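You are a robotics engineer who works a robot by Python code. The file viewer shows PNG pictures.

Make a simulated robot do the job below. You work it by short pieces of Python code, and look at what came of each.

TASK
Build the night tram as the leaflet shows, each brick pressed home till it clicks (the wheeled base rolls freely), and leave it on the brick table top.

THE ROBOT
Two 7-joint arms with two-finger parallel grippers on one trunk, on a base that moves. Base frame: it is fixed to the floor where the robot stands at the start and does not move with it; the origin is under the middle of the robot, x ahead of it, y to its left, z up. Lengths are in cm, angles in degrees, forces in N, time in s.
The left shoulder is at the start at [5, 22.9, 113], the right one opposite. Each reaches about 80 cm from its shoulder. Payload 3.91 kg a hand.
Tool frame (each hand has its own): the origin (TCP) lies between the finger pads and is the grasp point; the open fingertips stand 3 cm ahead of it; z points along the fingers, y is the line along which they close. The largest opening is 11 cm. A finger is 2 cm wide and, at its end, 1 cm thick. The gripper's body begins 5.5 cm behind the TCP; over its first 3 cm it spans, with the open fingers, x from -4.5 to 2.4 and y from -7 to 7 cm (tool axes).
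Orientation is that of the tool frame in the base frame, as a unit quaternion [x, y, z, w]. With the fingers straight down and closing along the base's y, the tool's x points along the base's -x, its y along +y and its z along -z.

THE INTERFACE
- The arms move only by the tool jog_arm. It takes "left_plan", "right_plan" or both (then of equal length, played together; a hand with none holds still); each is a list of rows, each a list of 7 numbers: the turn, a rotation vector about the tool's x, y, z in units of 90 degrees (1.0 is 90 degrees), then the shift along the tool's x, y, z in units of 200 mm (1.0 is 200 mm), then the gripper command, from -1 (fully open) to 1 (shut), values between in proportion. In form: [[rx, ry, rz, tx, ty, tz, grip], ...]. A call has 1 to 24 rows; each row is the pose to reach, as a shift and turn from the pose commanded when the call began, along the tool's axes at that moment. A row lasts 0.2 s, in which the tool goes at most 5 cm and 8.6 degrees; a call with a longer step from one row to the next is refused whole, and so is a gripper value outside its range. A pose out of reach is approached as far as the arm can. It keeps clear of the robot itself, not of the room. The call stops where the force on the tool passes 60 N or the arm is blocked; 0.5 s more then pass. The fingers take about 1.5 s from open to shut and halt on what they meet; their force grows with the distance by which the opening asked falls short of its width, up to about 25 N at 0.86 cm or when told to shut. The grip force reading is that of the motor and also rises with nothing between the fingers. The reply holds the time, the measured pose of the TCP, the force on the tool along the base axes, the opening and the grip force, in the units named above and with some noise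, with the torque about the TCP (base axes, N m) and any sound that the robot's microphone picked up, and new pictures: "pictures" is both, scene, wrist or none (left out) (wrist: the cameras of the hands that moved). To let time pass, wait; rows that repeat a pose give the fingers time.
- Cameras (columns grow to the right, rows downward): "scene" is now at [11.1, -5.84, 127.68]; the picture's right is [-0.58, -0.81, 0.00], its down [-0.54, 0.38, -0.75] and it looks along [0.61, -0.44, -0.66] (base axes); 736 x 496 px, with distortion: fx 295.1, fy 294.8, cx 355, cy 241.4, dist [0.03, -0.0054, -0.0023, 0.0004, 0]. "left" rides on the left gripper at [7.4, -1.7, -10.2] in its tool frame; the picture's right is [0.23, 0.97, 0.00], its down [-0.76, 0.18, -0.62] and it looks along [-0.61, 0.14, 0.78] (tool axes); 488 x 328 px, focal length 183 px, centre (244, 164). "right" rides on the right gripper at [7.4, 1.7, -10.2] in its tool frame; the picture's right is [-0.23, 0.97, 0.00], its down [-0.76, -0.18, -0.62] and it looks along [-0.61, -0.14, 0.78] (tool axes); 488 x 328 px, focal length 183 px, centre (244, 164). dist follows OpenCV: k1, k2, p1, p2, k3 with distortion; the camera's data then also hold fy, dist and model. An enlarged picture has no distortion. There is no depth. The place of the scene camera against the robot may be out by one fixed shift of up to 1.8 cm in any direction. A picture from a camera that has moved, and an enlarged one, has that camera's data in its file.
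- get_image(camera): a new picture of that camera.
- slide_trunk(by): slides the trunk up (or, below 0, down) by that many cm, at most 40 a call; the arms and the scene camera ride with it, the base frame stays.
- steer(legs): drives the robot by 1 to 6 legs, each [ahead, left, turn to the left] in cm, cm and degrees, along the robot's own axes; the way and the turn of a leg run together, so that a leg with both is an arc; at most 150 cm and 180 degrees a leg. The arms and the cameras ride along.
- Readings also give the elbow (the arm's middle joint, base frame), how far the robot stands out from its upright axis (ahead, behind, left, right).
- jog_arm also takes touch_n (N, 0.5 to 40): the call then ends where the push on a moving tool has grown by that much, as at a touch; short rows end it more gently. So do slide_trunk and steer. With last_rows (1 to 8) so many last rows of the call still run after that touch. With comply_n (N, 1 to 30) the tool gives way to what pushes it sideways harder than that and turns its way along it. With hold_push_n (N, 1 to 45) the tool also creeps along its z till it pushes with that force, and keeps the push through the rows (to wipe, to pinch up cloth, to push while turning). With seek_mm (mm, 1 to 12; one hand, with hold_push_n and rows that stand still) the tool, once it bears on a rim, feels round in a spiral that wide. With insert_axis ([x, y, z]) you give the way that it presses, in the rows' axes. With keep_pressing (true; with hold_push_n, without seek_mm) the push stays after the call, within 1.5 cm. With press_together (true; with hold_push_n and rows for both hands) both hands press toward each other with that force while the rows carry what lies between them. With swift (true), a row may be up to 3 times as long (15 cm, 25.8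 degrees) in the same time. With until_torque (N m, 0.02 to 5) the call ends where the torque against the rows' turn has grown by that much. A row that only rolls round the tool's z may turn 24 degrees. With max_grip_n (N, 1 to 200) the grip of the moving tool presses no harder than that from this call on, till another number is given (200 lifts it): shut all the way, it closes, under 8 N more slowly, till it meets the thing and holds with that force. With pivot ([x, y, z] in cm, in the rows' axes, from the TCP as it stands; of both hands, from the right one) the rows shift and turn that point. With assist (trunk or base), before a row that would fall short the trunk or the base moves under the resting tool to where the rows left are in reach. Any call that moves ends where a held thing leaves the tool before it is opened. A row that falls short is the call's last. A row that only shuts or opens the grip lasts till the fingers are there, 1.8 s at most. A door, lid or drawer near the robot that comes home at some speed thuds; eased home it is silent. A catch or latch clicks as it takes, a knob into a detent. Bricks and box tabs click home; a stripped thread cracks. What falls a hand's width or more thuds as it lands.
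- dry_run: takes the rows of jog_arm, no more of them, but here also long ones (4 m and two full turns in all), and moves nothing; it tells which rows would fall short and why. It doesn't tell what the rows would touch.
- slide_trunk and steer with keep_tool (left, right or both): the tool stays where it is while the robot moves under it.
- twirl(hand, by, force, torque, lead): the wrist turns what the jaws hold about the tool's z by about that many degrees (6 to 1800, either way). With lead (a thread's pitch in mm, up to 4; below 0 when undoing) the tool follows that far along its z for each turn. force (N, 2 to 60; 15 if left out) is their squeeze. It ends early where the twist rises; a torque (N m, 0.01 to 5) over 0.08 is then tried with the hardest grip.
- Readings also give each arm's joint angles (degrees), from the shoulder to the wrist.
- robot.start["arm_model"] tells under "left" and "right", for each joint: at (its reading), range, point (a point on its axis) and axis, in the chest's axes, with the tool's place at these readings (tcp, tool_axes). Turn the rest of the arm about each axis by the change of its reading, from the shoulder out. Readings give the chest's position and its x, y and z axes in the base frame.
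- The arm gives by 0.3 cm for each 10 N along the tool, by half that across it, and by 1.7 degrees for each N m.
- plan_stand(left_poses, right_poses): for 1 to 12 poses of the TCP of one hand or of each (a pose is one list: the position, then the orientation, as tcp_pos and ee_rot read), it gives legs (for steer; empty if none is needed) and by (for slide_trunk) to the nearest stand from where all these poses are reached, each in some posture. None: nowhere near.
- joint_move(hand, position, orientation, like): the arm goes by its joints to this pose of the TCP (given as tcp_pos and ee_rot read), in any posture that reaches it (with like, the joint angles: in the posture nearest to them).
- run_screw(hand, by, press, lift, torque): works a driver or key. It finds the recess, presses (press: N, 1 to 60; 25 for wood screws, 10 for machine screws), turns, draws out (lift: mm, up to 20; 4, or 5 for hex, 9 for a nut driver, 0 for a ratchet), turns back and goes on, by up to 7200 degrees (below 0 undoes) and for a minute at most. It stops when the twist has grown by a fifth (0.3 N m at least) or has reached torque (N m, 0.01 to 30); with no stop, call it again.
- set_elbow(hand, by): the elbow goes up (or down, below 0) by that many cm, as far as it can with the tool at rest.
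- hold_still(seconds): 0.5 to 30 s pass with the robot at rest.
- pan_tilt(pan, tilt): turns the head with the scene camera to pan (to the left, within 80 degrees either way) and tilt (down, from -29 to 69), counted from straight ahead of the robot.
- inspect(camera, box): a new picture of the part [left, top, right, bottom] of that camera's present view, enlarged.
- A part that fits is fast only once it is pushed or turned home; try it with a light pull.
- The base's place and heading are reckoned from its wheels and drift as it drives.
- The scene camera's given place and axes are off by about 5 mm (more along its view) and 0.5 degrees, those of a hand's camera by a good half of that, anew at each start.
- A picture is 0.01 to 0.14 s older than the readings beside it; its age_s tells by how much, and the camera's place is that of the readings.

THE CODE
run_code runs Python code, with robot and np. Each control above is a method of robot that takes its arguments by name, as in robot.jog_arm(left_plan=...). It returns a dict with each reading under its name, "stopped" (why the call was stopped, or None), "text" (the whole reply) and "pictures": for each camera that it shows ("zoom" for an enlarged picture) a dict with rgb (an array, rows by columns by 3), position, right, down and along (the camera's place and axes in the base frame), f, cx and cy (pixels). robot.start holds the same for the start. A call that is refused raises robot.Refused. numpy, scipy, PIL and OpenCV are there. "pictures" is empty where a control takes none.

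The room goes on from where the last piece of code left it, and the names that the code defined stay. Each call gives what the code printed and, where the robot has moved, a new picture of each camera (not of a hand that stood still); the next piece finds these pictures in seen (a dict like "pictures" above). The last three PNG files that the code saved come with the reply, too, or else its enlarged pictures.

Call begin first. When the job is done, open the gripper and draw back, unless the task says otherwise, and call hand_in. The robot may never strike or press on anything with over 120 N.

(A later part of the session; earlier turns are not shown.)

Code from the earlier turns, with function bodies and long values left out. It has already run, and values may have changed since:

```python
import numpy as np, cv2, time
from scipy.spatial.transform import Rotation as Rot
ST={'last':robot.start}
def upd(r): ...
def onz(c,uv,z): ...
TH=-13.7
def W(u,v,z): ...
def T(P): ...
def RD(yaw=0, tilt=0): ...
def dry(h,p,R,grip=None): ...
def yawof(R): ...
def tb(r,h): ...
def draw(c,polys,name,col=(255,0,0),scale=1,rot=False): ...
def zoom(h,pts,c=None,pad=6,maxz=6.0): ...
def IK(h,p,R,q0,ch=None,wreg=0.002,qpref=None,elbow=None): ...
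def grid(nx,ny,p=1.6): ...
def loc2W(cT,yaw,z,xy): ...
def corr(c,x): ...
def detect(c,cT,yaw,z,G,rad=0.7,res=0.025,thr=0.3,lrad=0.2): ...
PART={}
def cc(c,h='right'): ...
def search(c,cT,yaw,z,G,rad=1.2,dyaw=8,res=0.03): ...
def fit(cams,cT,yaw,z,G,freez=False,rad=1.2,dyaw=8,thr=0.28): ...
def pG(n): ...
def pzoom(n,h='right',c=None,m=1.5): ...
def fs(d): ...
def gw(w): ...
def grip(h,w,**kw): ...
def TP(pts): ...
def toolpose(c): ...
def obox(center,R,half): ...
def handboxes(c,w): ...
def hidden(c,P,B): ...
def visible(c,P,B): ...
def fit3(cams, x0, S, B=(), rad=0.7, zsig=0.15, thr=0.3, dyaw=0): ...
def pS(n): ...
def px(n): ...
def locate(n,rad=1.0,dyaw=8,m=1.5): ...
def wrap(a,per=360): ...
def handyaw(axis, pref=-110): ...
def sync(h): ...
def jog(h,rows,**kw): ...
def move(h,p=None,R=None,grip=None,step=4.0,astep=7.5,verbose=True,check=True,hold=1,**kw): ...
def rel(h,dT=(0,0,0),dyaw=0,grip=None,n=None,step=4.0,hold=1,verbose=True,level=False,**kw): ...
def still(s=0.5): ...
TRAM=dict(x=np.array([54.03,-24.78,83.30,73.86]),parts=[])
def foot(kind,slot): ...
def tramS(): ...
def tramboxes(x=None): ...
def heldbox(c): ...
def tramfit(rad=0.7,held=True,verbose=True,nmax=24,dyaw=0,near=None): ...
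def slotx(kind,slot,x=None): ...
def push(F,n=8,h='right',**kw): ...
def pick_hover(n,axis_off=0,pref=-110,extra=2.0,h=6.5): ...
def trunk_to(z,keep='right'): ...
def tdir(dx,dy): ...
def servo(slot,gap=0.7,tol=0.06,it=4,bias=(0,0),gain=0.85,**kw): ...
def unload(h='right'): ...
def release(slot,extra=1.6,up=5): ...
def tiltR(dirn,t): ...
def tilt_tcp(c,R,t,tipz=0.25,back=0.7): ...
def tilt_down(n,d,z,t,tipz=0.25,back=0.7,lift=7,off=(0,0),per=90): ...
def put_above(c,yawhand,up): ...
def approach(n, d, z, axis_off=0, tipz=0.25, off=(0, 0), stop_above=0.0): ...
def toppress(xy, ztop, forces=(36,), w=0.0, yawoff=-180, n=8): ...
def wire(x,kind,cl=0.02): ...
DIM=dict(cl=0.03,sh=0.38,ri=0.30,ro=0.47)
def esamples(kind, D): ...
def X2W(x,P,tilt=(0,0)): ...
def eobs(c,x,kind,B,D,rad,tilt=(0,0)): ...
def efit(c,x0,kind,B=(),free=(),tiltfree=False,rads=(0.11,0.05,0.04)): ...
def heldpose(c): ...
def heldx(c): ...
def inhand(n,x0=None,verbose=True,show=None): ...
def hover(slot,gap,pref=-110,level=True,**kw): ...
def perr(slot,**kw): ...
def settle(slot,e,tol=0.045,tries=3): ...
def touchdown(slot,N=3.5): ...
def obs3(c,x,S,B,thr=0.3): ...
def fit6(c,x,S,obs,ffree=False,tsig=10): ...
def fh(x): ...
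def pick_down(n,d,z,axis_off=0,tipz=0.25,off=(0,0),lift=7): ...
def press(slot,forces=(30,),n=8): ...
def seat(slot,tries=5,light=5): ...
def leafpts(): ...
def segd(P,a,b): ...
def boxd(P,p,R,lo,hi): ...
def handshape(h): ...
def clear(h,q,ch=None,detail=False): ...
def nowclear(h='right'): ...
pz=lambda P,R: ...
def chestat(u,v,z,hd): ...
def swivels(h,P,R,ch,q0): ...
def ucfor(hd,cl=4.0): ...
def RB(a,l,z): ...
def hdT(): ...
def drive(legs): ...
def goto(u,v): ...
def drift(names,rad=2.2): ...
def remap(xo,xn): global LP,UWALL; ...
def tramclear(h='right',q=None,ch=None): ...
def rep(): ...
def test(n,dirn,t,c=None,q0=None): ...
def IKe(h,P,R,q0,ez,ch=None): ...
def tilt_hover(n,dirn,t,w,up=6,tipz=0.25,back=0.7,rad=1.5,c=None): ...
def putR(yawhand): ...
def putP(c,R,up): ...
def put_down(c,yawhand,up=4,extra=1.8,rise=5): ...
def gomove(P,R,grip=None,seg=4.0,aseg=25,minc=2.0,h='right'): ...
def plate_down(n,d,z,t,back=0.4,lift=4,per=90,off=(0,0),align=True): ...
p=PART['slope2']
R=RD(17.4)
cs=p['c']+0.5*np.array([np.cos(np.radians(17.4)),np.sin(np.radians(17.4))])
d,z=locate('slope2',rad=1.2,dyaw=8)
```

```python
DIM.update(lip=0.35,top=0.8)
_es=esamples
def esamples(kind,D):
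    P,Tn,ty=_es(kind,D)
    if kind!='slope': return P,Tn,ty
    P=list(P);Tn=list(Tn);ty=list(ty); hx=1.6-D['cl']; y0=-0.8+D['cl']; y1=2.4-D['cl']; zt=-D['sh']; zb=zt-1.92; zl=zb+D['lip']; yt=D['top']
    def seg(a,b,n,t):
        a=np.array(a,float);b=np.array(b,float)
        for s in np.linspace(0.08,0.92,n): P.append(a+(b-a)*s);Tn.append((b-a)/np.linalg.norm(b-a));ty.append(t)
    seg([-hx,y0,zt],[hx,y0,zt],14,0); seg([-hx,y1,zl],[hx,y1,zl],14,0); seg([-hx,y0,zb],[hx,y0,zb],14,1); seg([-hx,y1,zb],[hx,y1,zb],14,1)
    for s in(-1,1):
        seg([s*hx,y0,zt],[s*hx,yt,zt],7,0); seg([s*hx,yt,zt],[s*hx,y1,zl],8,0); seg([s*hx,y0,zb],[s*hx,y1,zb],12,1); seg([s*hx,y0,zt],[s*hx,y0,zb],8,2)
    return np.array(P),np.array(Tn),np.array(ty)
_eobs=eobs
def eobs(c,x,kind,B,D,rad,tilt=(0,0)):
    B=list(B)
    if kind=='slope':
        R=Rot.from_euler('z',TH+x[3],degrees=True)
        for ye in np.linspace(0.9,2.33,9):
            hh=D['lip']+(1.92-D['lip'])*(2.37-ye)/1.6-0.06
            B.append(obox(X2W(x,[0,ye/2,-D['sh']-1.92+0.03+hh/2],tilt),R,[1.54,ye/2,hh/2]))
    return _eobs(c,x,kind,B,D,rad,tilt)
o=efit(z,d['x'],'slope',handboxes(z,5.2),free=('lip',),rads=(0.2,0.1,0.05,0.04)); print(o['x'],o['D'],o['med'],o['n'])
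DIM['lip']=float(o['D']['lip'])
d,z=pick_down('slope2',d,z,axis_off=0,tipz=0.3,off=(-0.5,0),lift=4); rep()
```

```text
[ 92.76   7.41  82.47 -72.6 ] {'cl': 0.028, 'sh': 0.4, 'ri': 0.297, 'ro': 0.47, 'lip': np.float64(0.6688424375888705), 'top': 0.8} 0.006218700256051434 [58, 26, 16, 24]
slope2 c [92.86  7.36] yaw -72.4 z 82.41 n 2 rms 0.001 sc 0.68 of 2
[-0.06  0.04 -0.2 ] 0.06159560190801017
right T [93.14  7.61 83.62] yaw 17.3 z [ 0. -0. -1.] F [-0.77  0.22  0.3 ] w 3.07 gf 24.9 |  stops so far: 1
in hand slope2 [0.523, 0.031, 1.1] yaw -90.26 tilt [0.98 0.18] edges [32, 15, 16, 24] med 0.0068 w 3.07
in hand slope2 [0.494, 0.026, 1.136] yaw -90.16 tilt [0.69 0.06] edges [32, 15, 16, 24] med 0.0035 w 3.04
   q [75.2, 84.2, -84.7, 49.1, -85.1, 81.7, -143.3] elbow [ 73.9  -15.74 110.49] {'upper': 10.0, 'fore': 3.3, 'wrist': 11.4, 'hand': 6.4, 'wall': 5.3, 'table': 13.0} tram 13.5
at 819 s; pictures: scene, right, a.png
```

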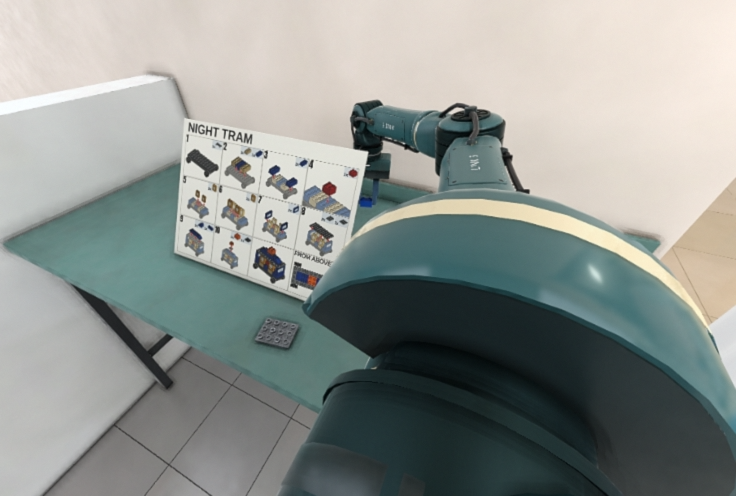

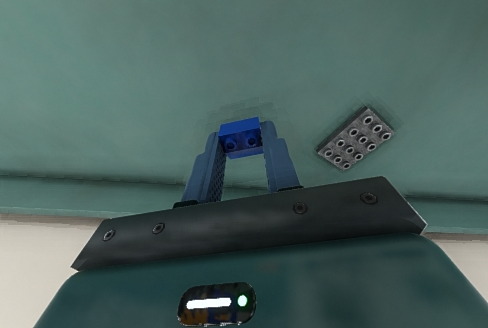

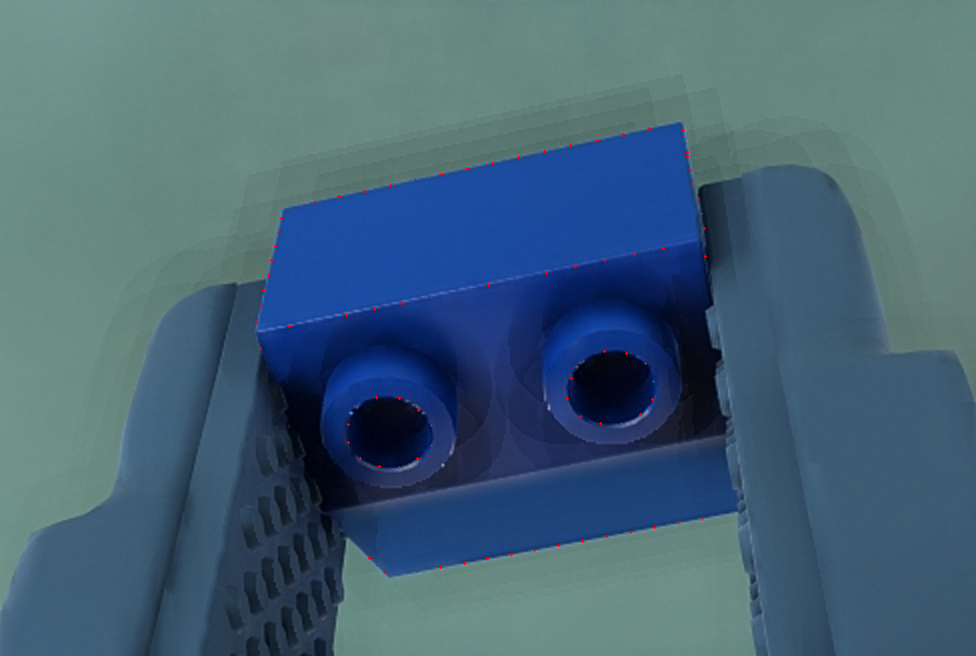

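```python
DIM['lip']=0.64
d,z=locate('g34b',rad=0.8,dyaw=4); PART['g34b'].update(c=d['c'],yaw=d['yaw'])
gomove(W(91,-6,88),RD(17))
gomove(W(86,-12,88),RD(-50))
put_down((84.5,-11.5),-100); rep()
test('g34b',68,45); test('g34b',72,45)
```

```text
g34b c [95.46 19.9 ] yaw -30.4 z 81.08 n 12 rms 0.002 sc 0.71 of 12
right T [91.2  -6.15 88.14] yaw 16.8 z [-0. -0. -1.] F [-0.22  0.05  0.5 ] w 3.04 gf 24.9 |  stops so far: 1
   q [74.2, 110.3, -89.9, 77.2, -81.3, 76.9, -141.5] elbow [ 72.76 -28.94 113.58] {'upper': 23.4, 'fore': 10.5, 'wrist': 10.8, 'hand': 6.9, 'wall': 7.1, 'table': 13.6} tram 14.2
   least clearance 5.1
right T [ 85.92 -11.92  88.07] yaw -50.2 z [-0.  0. -1.] F [ 0.29 -0.75 -0.9 ] w 3.04 gf 24.7 |  stops so far: 1
   q [70.7, 124.5, -91.9, 96.1, -80.6, 71.3, -70.6] elbow [ 69.69 -35.37 116.13] {'upper': 28.3, 'fore': 10.4, 'wrist': 10.2, 'hand': 5.8, 'wall': 10.9, 'table': 13.5} tram 14.8
   least clearance 5.0
right T [ 84.55 -11.86  87.48] yaw -100.0 z [-0.  0. -1.] F [ 0.19  0.05 -0.2 ] w 3.04 gf 25.2 |  stops so far: 1
   q [67.4, 125.6, -91.7, 99.8, -79.8, 68.1, -18.6] elbow [ 69.7  -35.93 117.24] {'upper': 28.6, 'fore': 9.5, 'wrist': 9.3, 'hand': 9.4, 'wall': 13.3, 'table': 13.0} tram 14.9
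   least clearance 6.6
touch True [ 84.26 -12.2   83.62]
down at [ 84.4  -11.7   82.36 169.91]
slope2 c [ 84.49 -11.78] yaw 169.8 z 82.40 n 2 rms 0.002 sc 0.68 of 2
   q [66.4, 127.0, -89.6, 101.1, -79.0, 69.2, -18.7] elbow [ 68.89 -36.2  117.72] {'upper': 28.9, 'fore': 9.6, 'wrist': 9.4, 'hand': 9.2, 'wall': 13.6, 'table': 13.9} tram 14.7
g34b 68 45 0 [ 60.  85. -88.  58. -59.  21. -23.] 0.0 {'upper': 10.6, 'fore': 3.6, 'wrist': 9.9, 'hand': 8.3, 'wall': 4.6, 'table': 3.8} 12.1
g34b 68 45 6 [ 69.  90. -87.  63. -73.  30. -12.] 0.0 {'upper': 12.8, 'fore': 3.2, 'wrist': 8.8, 'hand': 9.8, 'wall': 4.6, 'table': 9.8} 13.0
g34b 72 45 0 [ 57.  85. -85.  55. -48.  24. -36.] 0.0 {'upper': 10.3, 'fore': 4.0, 'wrist': 10.7, 'hand': 8.7, 'wall': 4.2, 'table': 3.8} 11.9
g34b 72 45 6 [ 69.  89. -87.  60. -64.  32. -24.] 0.0 {'upper': 12.6, 'fore': 3.7, 'wrist': 9.7, 'hand': 10.1, 'wall': 4.2, 'table': 9.8} 13.0
at 834 s; pictures: scene, right, 1636_zoom.png, 1666_zoom.png
```

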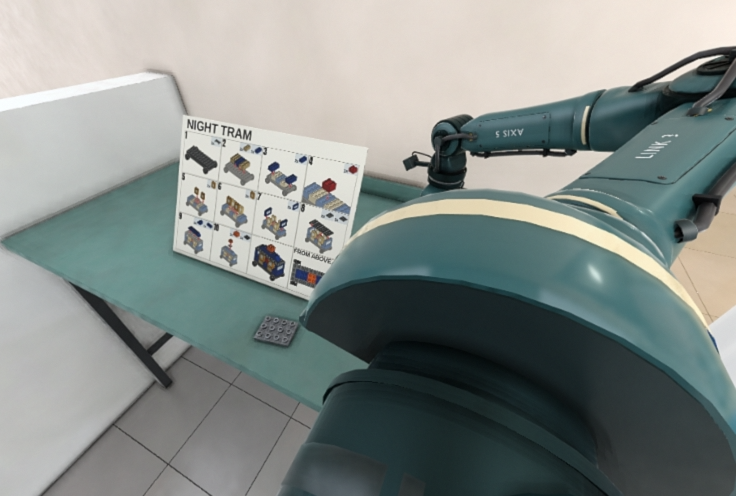

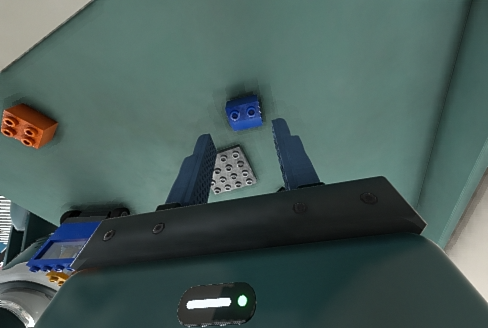

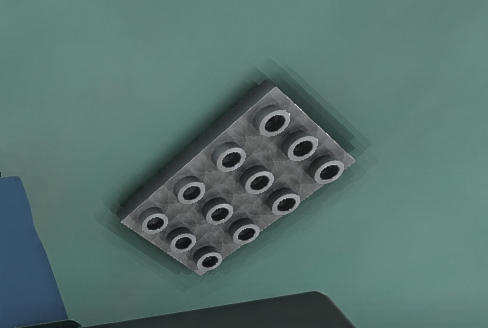

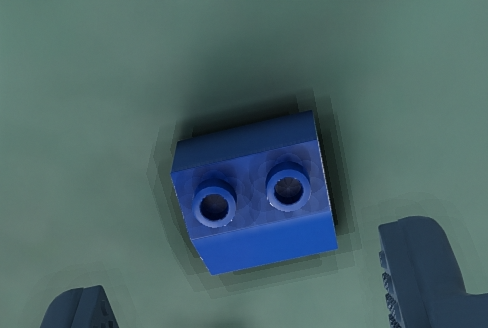

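```python
gomove(W(92,-6,90),tiltR(80,25),grip=gw(8.8))
gomove(W(95,6,88.5),tiltR(76,40))
R=tiltR(70,44); P=tilt_tcp(PART['g34b']['c'],R,44,0,0.3)
gomove(P+[0,0,3.5],R,seg=3.0); still()
d,z=locate('g34b',rad=0.8,dyaw=4)
s_=zoom('scene',[W(76,0,106),W(90,10,98),W(70,-18,112)],pad=25)
```

```text
right T [91.91 -5.98 89.66] yaw -99.7 z [ 0.07  0.42 -0.91] F [-0.9  -0.12 -0.2 ] w 8.74 gf 0.0 |  stops so far: 1
   q [80.9, 122.6, -95.0, 84.4, -68.9, 56.9, -35.7] elbow [ 70.36 -35.36 112.97] {'upper': 27.7, 'fore': 15.0, 'wrist': 14.0, 'hand': 12.7, 'wall': 6.4, 'table': 12.8} tram 13.9
   least clearance 6.4
right T [95.05  5.98 88.48] yaw -104.1 z [ 0.16  0.62 -0.77] F [-0.14  0.17 -0.1 ] w 8.74 gf 0.1 |  stops so far: 1
   q [88.9, 107.8, -104.7, 73.0, -63.0, 39.3, -34.7] elbow [ 73.43 -28.07 110.62] {'upper': 22.1, 'fore': 10.8, 'wrist': 11.6, 'hand': 11.9, 'wall': 3.9, 'table': 9.8} tram 13.3
   least clearance 3.9
right T [94.73 17.99 86.53] yaw -110.1 z [ 0.24  0.66 -0.72] F [-0.29  0.34 -0.6 ] w 8.74 gf 0.0 |  stops so far: 1
   q [83.6, 88.5, -106.9, 60.8, -62.1, 26.9, -21.7] elbow [ 74.14 -17.95 110.02] {'upper': 12.2, 'fore': 3.4, 'wrist': 9.8, 'hand': 9.0, 'wall': 4.7, 'table': 7.3} tram 13.0
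   least clearance 3.4
g34b c [95.26 19.79] yaw -30.3 z 81.19 n 12 rms 0.002 sc 0.68 of 12
at 844 s; pictures: scene, right, 1697_zoom.png, 1699_zoom.png
```

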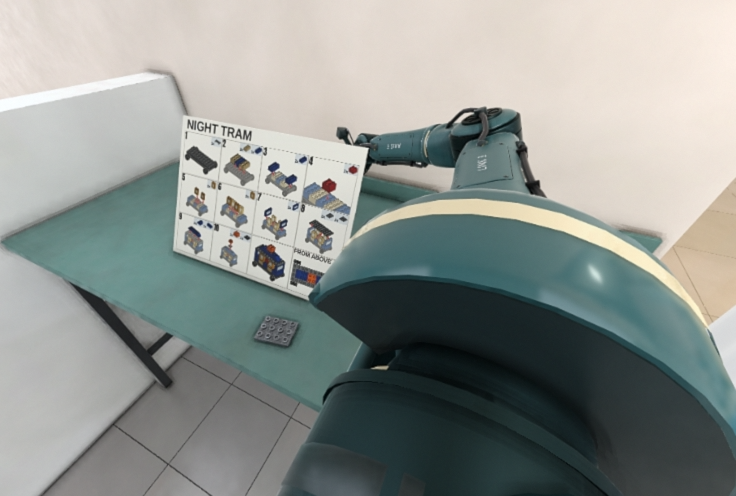

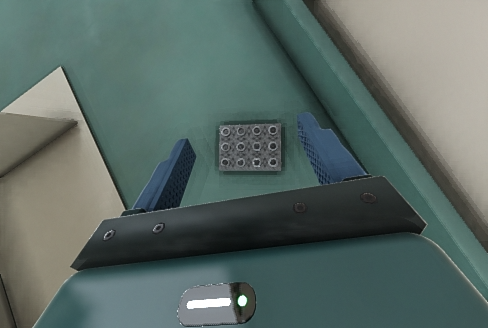

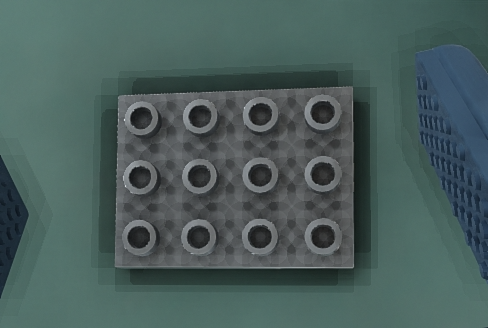

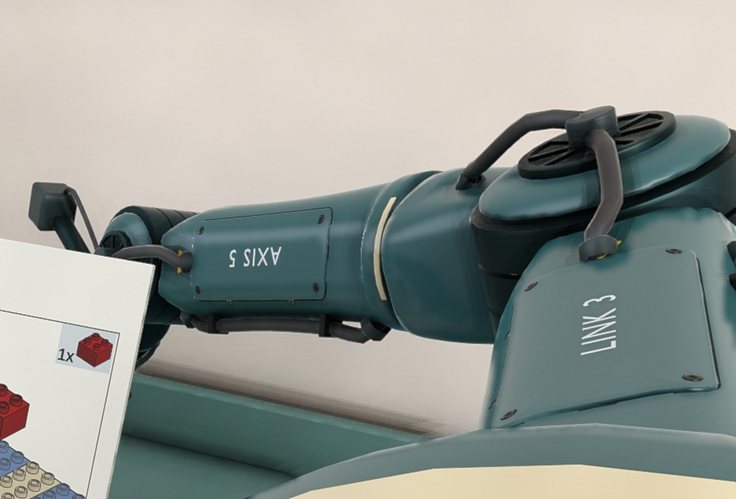

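```python
R=tiltR(65,44); P=tilt_tcp(d['c'],R,44,0,0.3)
gomove(P+[0,0,2.5],R); still()
d,z=locate('g34b',rad=0.8,dyaw=4)
o,z=plate_down('g34b',d,z,44,back=0.3,lift=2.0,off=(0.5,0),align=False); rep()
```

```text
right T [94.47 18.11 85.5 ] yaw -115.0 z [ 0.29  0.63 -0.72] F [-0.31  0.44 -0.6 ] w 8.74 gf 0.0 |  stops so far: 1
   q [83.2, 88.2, -108.0, 63.4, -74.0, 24.1, -6.1] elbow [ 74.22 -17.55 110.15] {'upper': 12.0, 'fore': 2.8, 'wrist': 9.1, 'hand': 7.9, 'wall': 5.3, 'table': 6.3} tram 13.0
   least clearance 2.8
g34b c [95.38 19.73] yaw -30.5 z 81.13 n 12 rms 0.002 sc 0.70 of 12
g34b c [95.34 19.85] yaw -30.4 z 81.20 n 12 rms 0.003 sc 0.68 of 12
[-0.03  0.   -0.69] 0
right T [94.83 18.58 82.84] yaw -114.9 z [ 0.29  0.63 -0.72] F [0.13 1.16 1.5 ] w 8.75 gf 0.0 | stopped in row 11 (right hand): the force on the tool changed by as much as was asked; the commanded pose now lies on the row's line, as far along as the tool got stops so far: 1 stopped in row 11 (right hand): the force on the tool changed by as much as was asked; the commanded pose now lies on the row's line, as far along as the tool got
right T [94.77 18.53 82.98] yaw -115.2 z [ 0.3   0.63 -0.72] F [-0.05 -0.22 -0.1 ] w 6.3 gf 25.6 |  stops so far: 1
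in hand g34b [0.039, 0.01, 2.436] yaw 90.76 tilt [-0.18 -0.32] edges [25, 14, 0, 144] med 0.0047 w 6.3
right T [94.82 18.35 84.86] yaw -115.2 z [ 0.3   0.63 -0.72] F [ 0.17 -0.68 -0.4 ] w 6.3 gf 25.1 |  stops so far: 1
in hand g34b [0.049, 0.012, 2.42] yaw 90.75 tilt [-0.18 -0.33] edges [25, 14, 0, 143] med 0.0048 w 6.3
   q [81.2, 86.7, -107.3, 60.9, -70.5, 23.4, -8.7] elbow [ 73.97 -16.58 110.02] {'upper': 11.2, 'fore': 2.7, 'wrist': 9.7, 'hand': 8.2, 'wall': 4.9, 'table': 5.8} tram 12.9
at 853 s; pictures: scene, right, 1710_zoom.png, 1715_zoom.png, 1719_zoom.png
```

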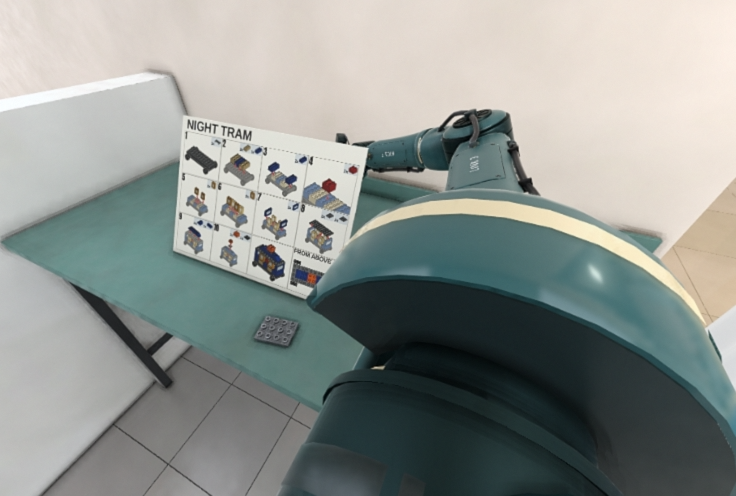

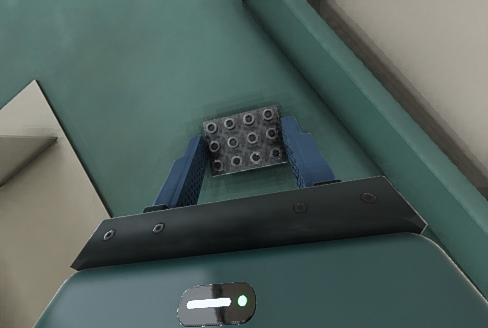

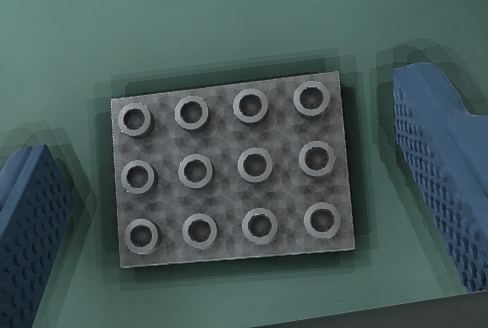

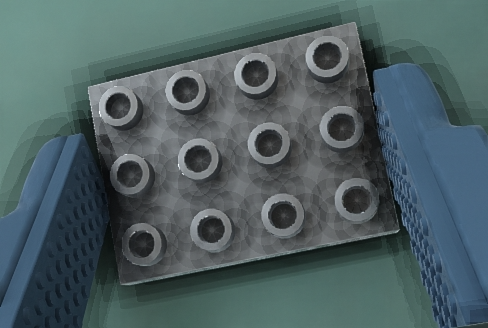

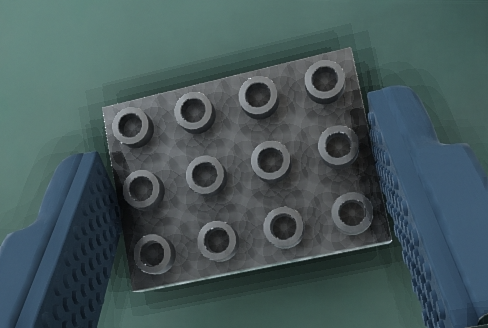

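```python
R=putR(-105); gomove(putP((95.5,12),R,3),R,seg=3.0)
R=putR(-95); gomove(putP((95,3),R,3),R)
put_down((93,-1),-90,up=3,extra=1.6,rise=5); rep()
```

```text
right T [95.07 10.37 85.69] yaw -105.1 z [ 0.18  0.67 -0.72] F [-0.44 -1.14 -0.6 ] w 6.3 gf 24.6 |  stops so far: 1
   q [82.5, 99.9, -108.3, 67.9, -47.8, 28.0, -42.4] elbow [ 74.08 -24.28 110.89] {'upper': 18.3, 'fore': 8.8, 'wrist': 11.5, 'hand': 10.0, 'wall': 4.0, 'table': 6.6} tram 13.4
   least clearance 4.0
right T [94.84  1.5  85.68] yaw -95.0 z [ 0.06  0.69 -0.72] F [ 0.04 -0.61 -0.5 ] w 6.3 gf 25.2 |  stops so far: 1
   q [89.6, 112.0, -112.3, 69.8, -39.0, 40.8, -65.5] elbow [ 72.33 -30.67 109.78] {'upper': 23.7, 'fore': 15.7, 'wrist': 16.6, 'hand': 12.0, 'wall': 3.6, 'table': 6.6} tram 12.8
   least clearance 3.6
right T [92.97 -2.73 85.57] yaw -89.9 z [-0.    0.69 -0.72] F [-0.77  0.22  0.6 ] w 6.3 gf 25.4 |  stops so far: 1
   q [91.3, 118.9, -112.6, 73.8, -39.5, 45.6, -72.1] elbow [ 71.16 -33.66 110.03] {'upper': 26.3, 'fore': 18.6, 'wrist': 18.0, 'hand': 12.9, 'wall': 5.2, 'table': 6.6} tram 12.9
   least clearance 4.4
touch True [92.87 -2.73 82.91]
down at [93.   -1.08 81.13  0.76]
g34b c [92.95 -1.04] yaw 0.8 z 81.08 n 12 rms 0.002 sc 0.71 of 12
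   q [87.5, 119.5, -107.4, 74.7, -39.9, 47.2, -70.1] elbow [ 70.98 -34.18 110.75] {'upper': 26.5, 'fore': 18.3, 'wrist': 17.2, 'hand': 13.3, 'wall': 5.0, 'table': 8.6} tram 13.2
at 866 s; pictures: scene, right, 1748_zoom.png
```

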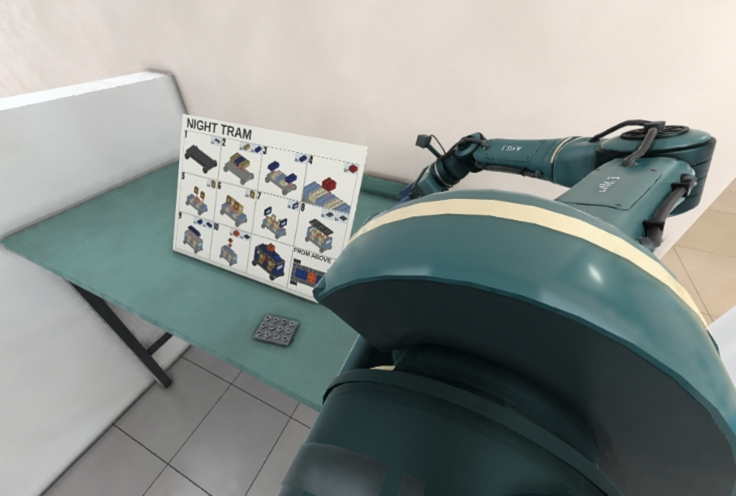

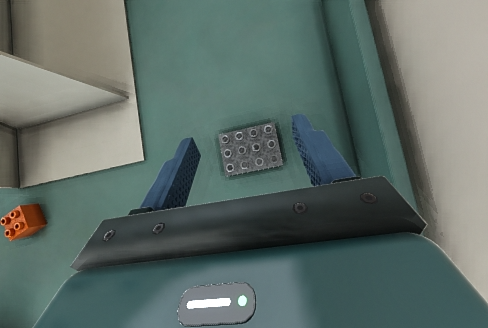

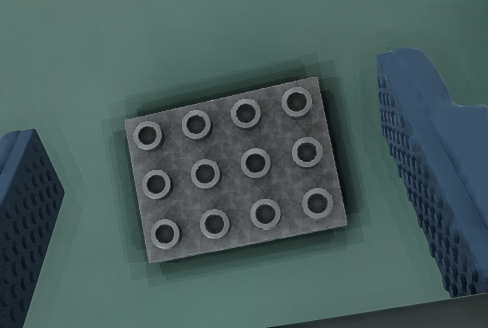

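```python
gomove(W(92.95,-1.04,88),RD(-89.2),grip=gw(8.2)); still()
d,z=locate('g34b',rad=0.8,dyaw=4)
o,z=plate_down('g34b',d,z,0,back=0,lift=5); rep()
for c in[(72,-11),(74,-28),(76,-29),(75,-8)]:
    for yw in(-130,-170):
        R=putR(yw); q,e=IK('right',putP(c,R,0),R,ST['last']['right_joint angles']); print(c,yw,q.round(),round(e,2),clear('right',q,None,True),dry('right',putP(c,R,0),R)[:100])
```

```text
right T [92.89 -1.05 88.04] yaw -89.4 z [ 0. -0. -1.] F [-1.17 -0.7   0.5 ] w 8.15 gf 0.0 |  stops so far: 1
   q [54.3, 100.9, -72.8, 65.5, -76.4, 76.5, -37.1] elbow [ 74.06 -23.4  113.61] {'upper': 18.2, 'fore': 8.6, 'wrist': 11.3, 'hand': 12.3, 'wall': 5.1, 'table': 13.5} tram 13.9
   least clearance 5.1
g34b c [93.03 -0.83] yaw 0.7 z 81.14 n 12 rms 0.002 sc 0.66 of 12
g34b c [92.98 -0.81] yaw 0.7 z 81.11 n 12 rms 0.003 sc 0.65 of 12
[ 0.03 -0.05 -0.6 ] -0.3594014869855755
right T [93.12 -0.86 82.94] yaw -89.4 z [ 0.  0. -1.] F [ 0.63 -0.05  0.3 ] w 8.15 gf 0.0 | stopped in row 13 (right hand): the force on the tool changed by as much as was asked; the commanded pose now lies on the row's line, as far along as the tool got stops so far: 1 stopped in row 13 (right hand): the force on the tool changed by as much as was asked; the commanded pose now lies on the row's line, as far along as the tool got
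right T [93.07 -0.84 82.99] yaw -89.4 z [ 0.  0. -1.] F [-0.43  0.51  0.  ] w 6.29 gf 24.8 |  stops so far: 1
in hand g34b [-0.09, 0.016, 1.891] yaw 89.91 tilt [-0.34 -0.15] edges [32, 14, 0, 144] med 0.0040 w 6.29
right T [93.15 -0.99 88.03] yaw -89.4 z [ 0.  0. -1.] F [-0.34  0.12  0.  ] w 6.29 gf 25.0 |  stops so far: 1
in hand g34b [-0.101, 0.014, 1.909] yaw 89.91 tilt [-0.41  0.02] edges [30, 7, 0, 144] med 0.0049 w 6.29
   q [52.5, 100.8, -71.4, 65.1, -75.9, 76.3, -37.5] elbow [ 73.99 -23.16 113.55] {'upper': 18.1, 'fore': 8.6, 'wrist': 11.4, 'hand': 12.3, 'wall': 5.0, 'table': 13.5} tram 13.9
(72, -11) -130 [ 54. 127. -93. 125. -91.  51.  38.] 0.0 {'upper': 28.6, 'fore': 6.0, 'wrist': 5.7, 'hand': 4.6, 'wall': 23.4, 'table': 8.4} every row is in reach
(72, -11) -170 [ 54. 127. -93. 125. -91.  51.  77.] 0.0 {'upper': 28.7, 'fore': 6.0, 'wrist': 5.7, 'hand': 4.8, 'wall': 22.4, 'table': 8.4} every row is in reach
(74, -28) -130 [  49.  147. -114.  122.  -77.   34.   -0.] 0.0 {'upper': 30.3, 'fore': 22.9, 'wrist': 22.7, 'hand': 21.1, 'wall': 21.4, 'table': 8.4} every row is in reach
(74, -28) -170 [  28.  140. -112.  122.  -47.   17.   18.] 0.0 {'upper': 30.2, 'fore': 23.0, 'wrist': 22.8, 'hand': 21.8, 'wall': 20.4, 'table': 8.4} every row is in reach
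(76, -29) -130 [  52.  147. -114.  117.  -74.   37.   -6.] 0.0 {'upper': 30.3, 'fore': 24.0, 'wrist': 23.8, 'hand': 22.6, 'wall': 19.4, 'table': 8.4} every row is in reach
(76, -29) -170 [  35.  141. -114.  117.  -52.   23.   20.] 0.0 {'upper': 30.3, 'fore': 24.0, 'wrist': 23.8, 'hand': 23.1, 'wall': 18.4, 'table': 8.4} every row is in reach
(75, -8) -130 [ 50. 121. -88. 117. -85.  53.  34.] 0.0 {'upper': 26.8, 'fore': 3.0, 'wrist': 2.8, 'hand': 3.0, 'wall': 20.4, 'table': 8.4} every row is in reach
(75, -8) -170 [ 48. 122. -87. 117. -85.  52.  74.] 0.0 {'upper': 26.7, 'fore': 3.1, 'wrist': 2.9, 'hand': 2.7, 'wall': 19.4, 'table': 8.4} every row is in reach
at 879 s; pictures: scene, right, 1761_zoom.png, 1766_zoom.png, 1770_zoom.png
```

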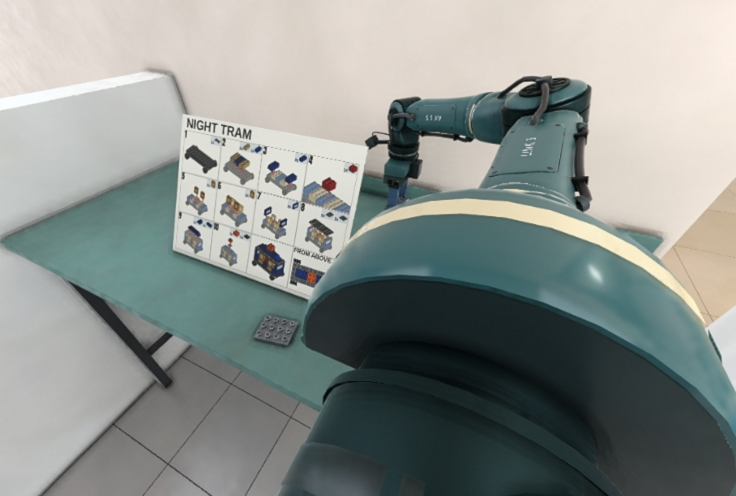

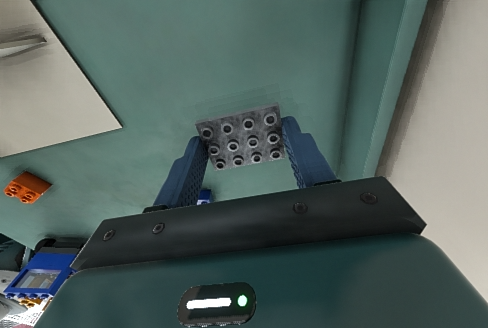

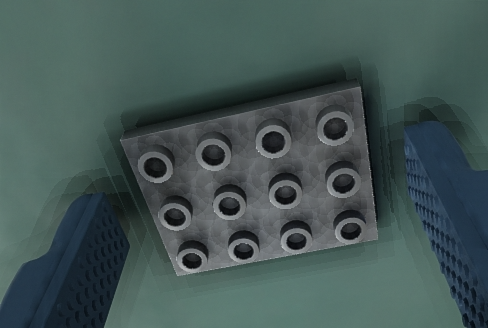

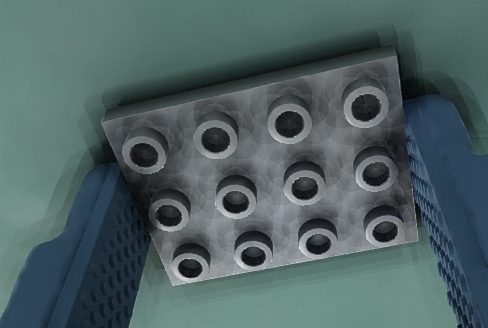

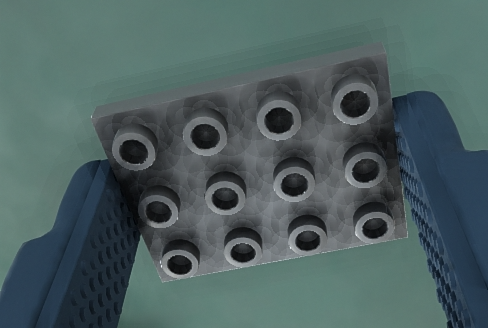

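```python
gomove(W(88,-14,88),RD(-130))
gomove(W(78,-15,88),RD(-150))
put_down((69.5,-13),-150,up=4,extra=1.6,rise=6); rep()
gomove(W(72,-16,98),RD(-150))
trunk_to(126); rep()
```

```text
right T [ 87.97 -14.12  87.95] yaw -130.2 z [ 0.    0.01 -1.  ] F [-0.42 -0.82 -0.3 ] w 6.29 gf 24.3 |  stops so far: 1
   q [50.9, 125.6, -88.2, 91.9, -66.0, 59.8, -0.3] elbow [ 69.39 -33.28 121.26] {'upper': 28.2, 'fore': 13.4, 'wrist': 13.2, 'hand': 13.8, 'wall': 7.5, 'table': 13.3} tram 14.9
   least clearance 6.1
right T [ 78.   -15.04  88.09] yaw -149.6 z [ 0. -0. -1.] F [-1.21  0.73  0.9 ] w 6.29 gf 24.6 |  stops so far: 1
   q [45.3, 136.6, -87.4, 117.1, -71.6, 50.7, 33.8] elbow [ 65.84 -35.61 125.73] {'upper': 30.2, 'fore': 10.1, 'wrist': 9.9, 'hand': 9.5, 'wall': 16.4, 'table': 13.6} tram 13.5
   least clearance 9.5
right T [ 69.53 -12.99  86.94] yaw -150.2 z [ 0. -0. -1.] F [ 0.34 -0.12  0.1 ] w 6.29 gf 24.4 |  stops so far: 1
   q [40.1, 136.8, -84.0, 133.8, -83.1, 44.5, 55.7] elbow [ 65.87 -33.8  127.21] {'upper': 30.1, 'fore': 9.1, 'wrist': 7.9, 'hand': 5.8, 'wall': 24.9, 'table': 12.4} tram 7.3
   least clearance 5.8
touch True [ 69.61 -12.94  83.1 ]
down at [ 69.53 -12.95  81.08 -59.75]
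g34b c [ 69.52 -12.9 ] yaw -59.9 z 81.11 n 12 rms 0.001 sc 0.69 of 12
   q [40.2, 140.1, -80.6, 134.1, -77.4, 47.2, 51.4] elbow [ 64.36 -34.64 128.27] {'upper': 30.3, 'fore': 9.4, 'wrist': 8.1, 'hand': 5.9, 'wall': 24.8, 'table': 14.6} tram 8.4
right T [ 72.05 -16.12  97.77] yaw -150.1 z [-0.  0. -1.] F [0.17 0.14 0.1 ] w 7.88 gf 0.0 |  stops so far: 1
   q [75.2, 146.7, -75.2, 129.4, -76.2, 87.1, 43.5] elbow [ 61.41 -44.19 117.98] {'upper': 30.4, 'fore': 14.5, 'wrist': 12.0, 'hand': 9.6, 'wall': 22.3, 'table': 23.3} tram 12.0
   least clearance 7.1
trunk 126.02 None
   q [80.0, 139.2, -107.9, 127.6, -99.1, 66.0, 48.6] elbow [ 64.5  -42.5  129.42] {'upper': 36.4, 'fore': 14.4, 'wrist': 11.8, 'hand': 9.5, 'wall': 22.2, 'table': 23.3} tram 12.1
at 899 s; pictures: scene, right, left, 1811_zoom.png
```

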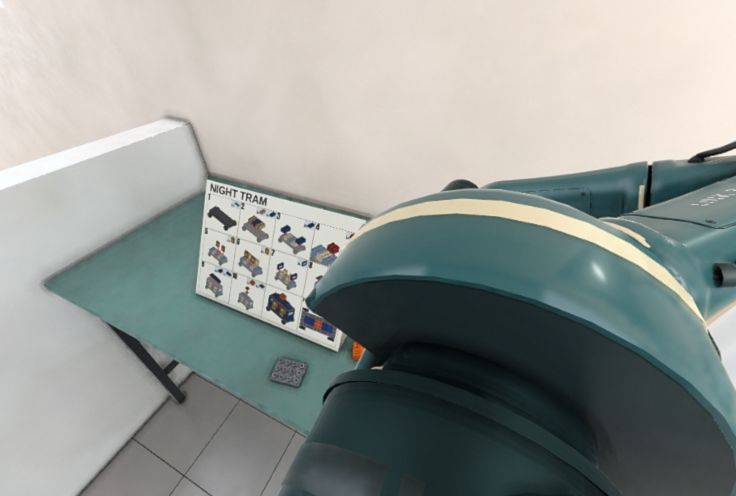

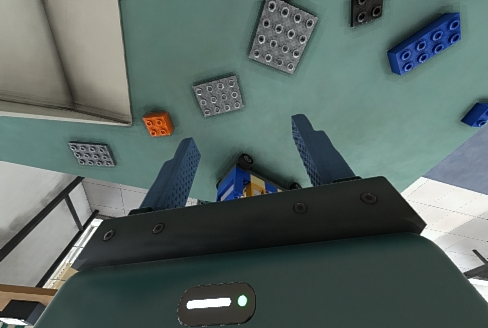

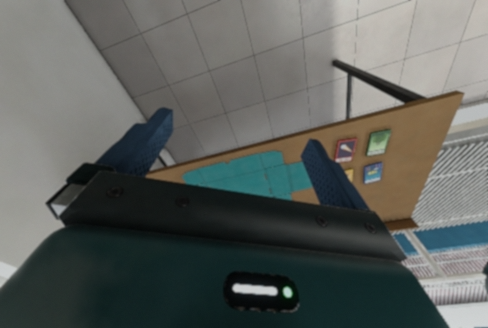

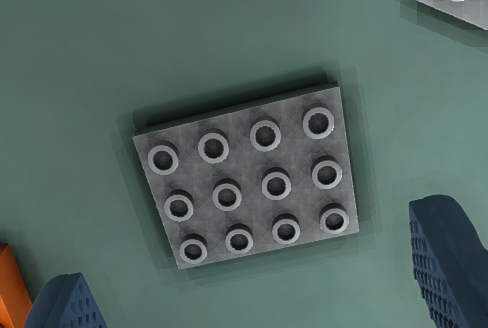

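```python
gomove(W(70,-16,104),RD(-130))
r=drive([[0,6.8,0]]); assert not r['stopped']
move('right',RB(14,-48,109),RD(hdT()-210)); rep()
r=drive([[0,0,-hdT()-0.7]]); assert not r['stopped']
r=goto(20,-5.5); assert not r['stopped']
r=goto(26,-5.5)
r=upd(robot.pan_tilt(pan=-20,tilt=50))
move('right',W(60,-42,104),RD(-130)); rep()
```

```text
right T [ 70.28 -15.9  104.1 ] yaw -129.8 z [-0.01 -0.   -1.  ] F [0.93 0.84 0.5 ] w 7.88 gf 0.0 |  stops so far: 1
   q [75.9, 144.1, -93.8, 134.0, -90.0, 73.7, 28.7] elbow [ 62.85 -43.54 131.73] {'upper': 36.8, 'fore': 18.6, 'wrist': 14.7, 'hand': 10.1, 'wall': 25.2, 'table': 29.6} tram 13.9
   least clearance 10.0
chest [ 13.22 -24.74 126.1 ] hd 89.3 None R [ 63.15 -15.88 104.1 ] L [-24.65  -2.42 120.12]
right T [ 61.4  -11.27 109.02] yaw -120.8 z [-0.  0. -1.] F [-0.05  0.19  0.  ] w 7.88 gf 0.1 |  stops so far: 1
   q [74.1, 137.4, -79.5, 135.6, -81.9, 81.3, 28.8] elbow [ 58.68 -40.9  132.39] {'upper': 41.1, 'fore': 23.3, 'wrist': 18.9, 'hand': 13.6, 'wall': 34.8, 'table': 34.5} tram 17.5
chest [ 13.43 -24.83 125.97] hd -0.5 None R [ 27.12 -73.01 109.  ] L [ 35.85  13.03 120.25]
chest [ 20.14  -5.46 126.  ] hd -0.5 None R [ 33.69 -53.54 109.15] L [ 42.47  32.5  120.39]
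chest [ 25.77  -5.49 126.12] hd -0.6 None R [ 39.53 -53.7  109.04] L [ 48.27  32.44 120.41]
right T [ 59.92 -41.86 104.03] yaw -129.9 z [ 0. -0. -1.] F [ 0.83  0.82 -0.3 ] w 7.88 gf 0.1 |  stops so far: 1
   q [67.7, 83.7, -72.2, 123.5, -94.6, 87.6, -11.0] elbow [ 35.5  -59.34 124.59] {'upper': 50.4, 'fore': 42.8, 'wrist': 40.9, 'hand': 36.1, 'wall': 35.5, 'table': 29.5} tram 12.1
at 915 s; pictures: scene, right, left
```

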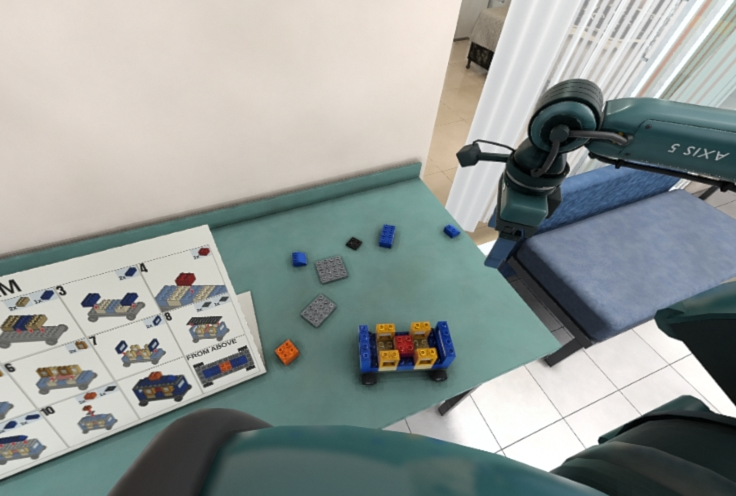

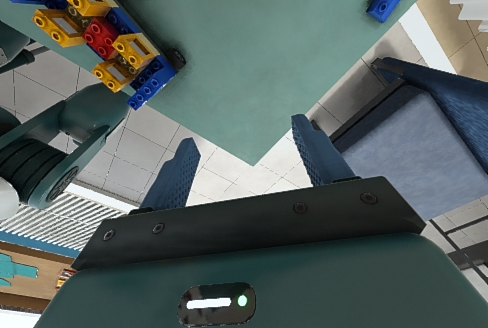

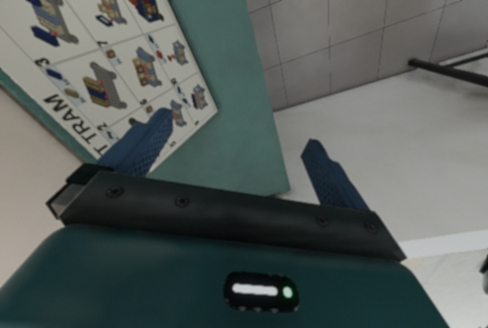

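```python
move('right',W(66,-20,99),RD(-108)); still()
A,B=drift(['g34b'],rad=2.5)
d,z=locate('g34b',rad=2.5,dyaw=6)
xo=np.r_[PART['g34b']['c'],0,PART['g34b']['yaw']]; xn=np.r_[d['c'],0,d['yaw']]
a=np.radians(xn[3]-xo[3]); M=np.array([[np.cos(a),-np.sin(a)],[np.sin(a),np.cos(a)]])
x_old=TRAM['x'].copy(); TRAM['x'][:2]=(x_old[:2]-xo[:2])@M.T+xn[:2]; TRAM['x'][3]+=xn[3]-xo[3]; print('predicted',TRAM['x'])
move('right',W(55,-22,98),RD(-108)); still()
d,z=tramfit(held=False,nmax=40); remap(x_old,TRAM['x'])
x=TRAM['x']; TPts=loc2W(x[:2],x[3],x[2],np.array([[a,b,6.2] for a in np.linspace(-8,8,9) for b in(-3.2,0,3.2)]))
def overlay(c,name,scale=2):
    x=TRAM['x']; L=[]
    for kind,s in TRAM['parts']:
        cx,cy,hx,hy,z0,z1=foot(kind,s); L.append(loc2W(x[:2],x[3],x[2],np.array([[cx+a*hx,cy+b*hy,z1] for a,b in[(1,1),(-1,1),(-1,-1),(1,-1),(1,1)]])))
    draw(c,L,name,scale=scale)
overlay(z,'a.png')
# how well do the window-top studs sit on the grid?
S=tramS(); ob=obs3(z,x,S[S[:,2]>6],handboxes(z,7.9)+tramboxes()); St=S[S[:,2]>6]
for k,uv,s in ob:
    P=T(onz(z,uv,x[2]+6.16)); dd=P[:2]-x[:2]; a=np.radians(x[3]); print(St[k,:2],np.round(np.array([np.cos(a)*dd[0]+np.sin(a)*dd[1],-np.sin(a)*dd[0]+np.cos(a)*dd[1]])-St[k,:2],3).tolist(),end='; ')
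```

```text
right T [ 65.95 -20.12  98.86] yaw -108.3 z [ 0.  0. -1.] F [-0.78 -0.19 -0.2 ] w 7.88 gf 0.1 |  stops so far: 1
g34b c [ 69.34 -12.31] yaw -58.9 z 81.11 n 8 rms 0.003 sc 0.69 of 12
g34b c [ 69.34 -12.31] yaw -58.9 z 81.11 n 8 rms 0.003 sc 0.69 of 12
predicted [ 54.19 -24.65  83.36  72.87]
right T [ 55.11 -21.89  97.95] yaw -108.3 z [ 0.  0. -1.] F [ 0.29 -0.34 -0.4 ] w 7.88 gf 0.0 |  stops so far: 1
tram [54.13, -24.62, 83.23, 72.73] n 28/30 rms 0.008 med 0.008 sc 0.54
remap [-0.02  0.34 -0.13  0.93] wall 104.52307435481501
[-4.  -2.4] [-0.002, -0.013]; [-2.4 -2.4] [0.009, -0.006]; [ 2.4 -2.4] [0.017, 0.002]; [ 4.  -2.4] [0.012, -0.005]; [2.4 2.4] [-0.017, 0.011]; [4.  2.4] [-0.025, 0.021]; [-4.   2.4] [-0.018, -0.009]; [-2.4  2.4] [-0.004, 0.002]; [ 7.2 -2.4] [-0.001, -0.008]; [ 7.2 -0.8] [-0.009, -0.004]; [7.2 0.8] [-0.006, 0.003]; [7.2 2.4] [-0.005, 0.003]; [-7.2 -2.4] [0.0, 0.004]; [-7.2 -0.8] [0.008, 0.005]; [-7.2  0.8] [0.015, 0.01]; [-7.2  2.4] [0.004, 0.034];
at 919 s; pictures: scene, right, a.png
```

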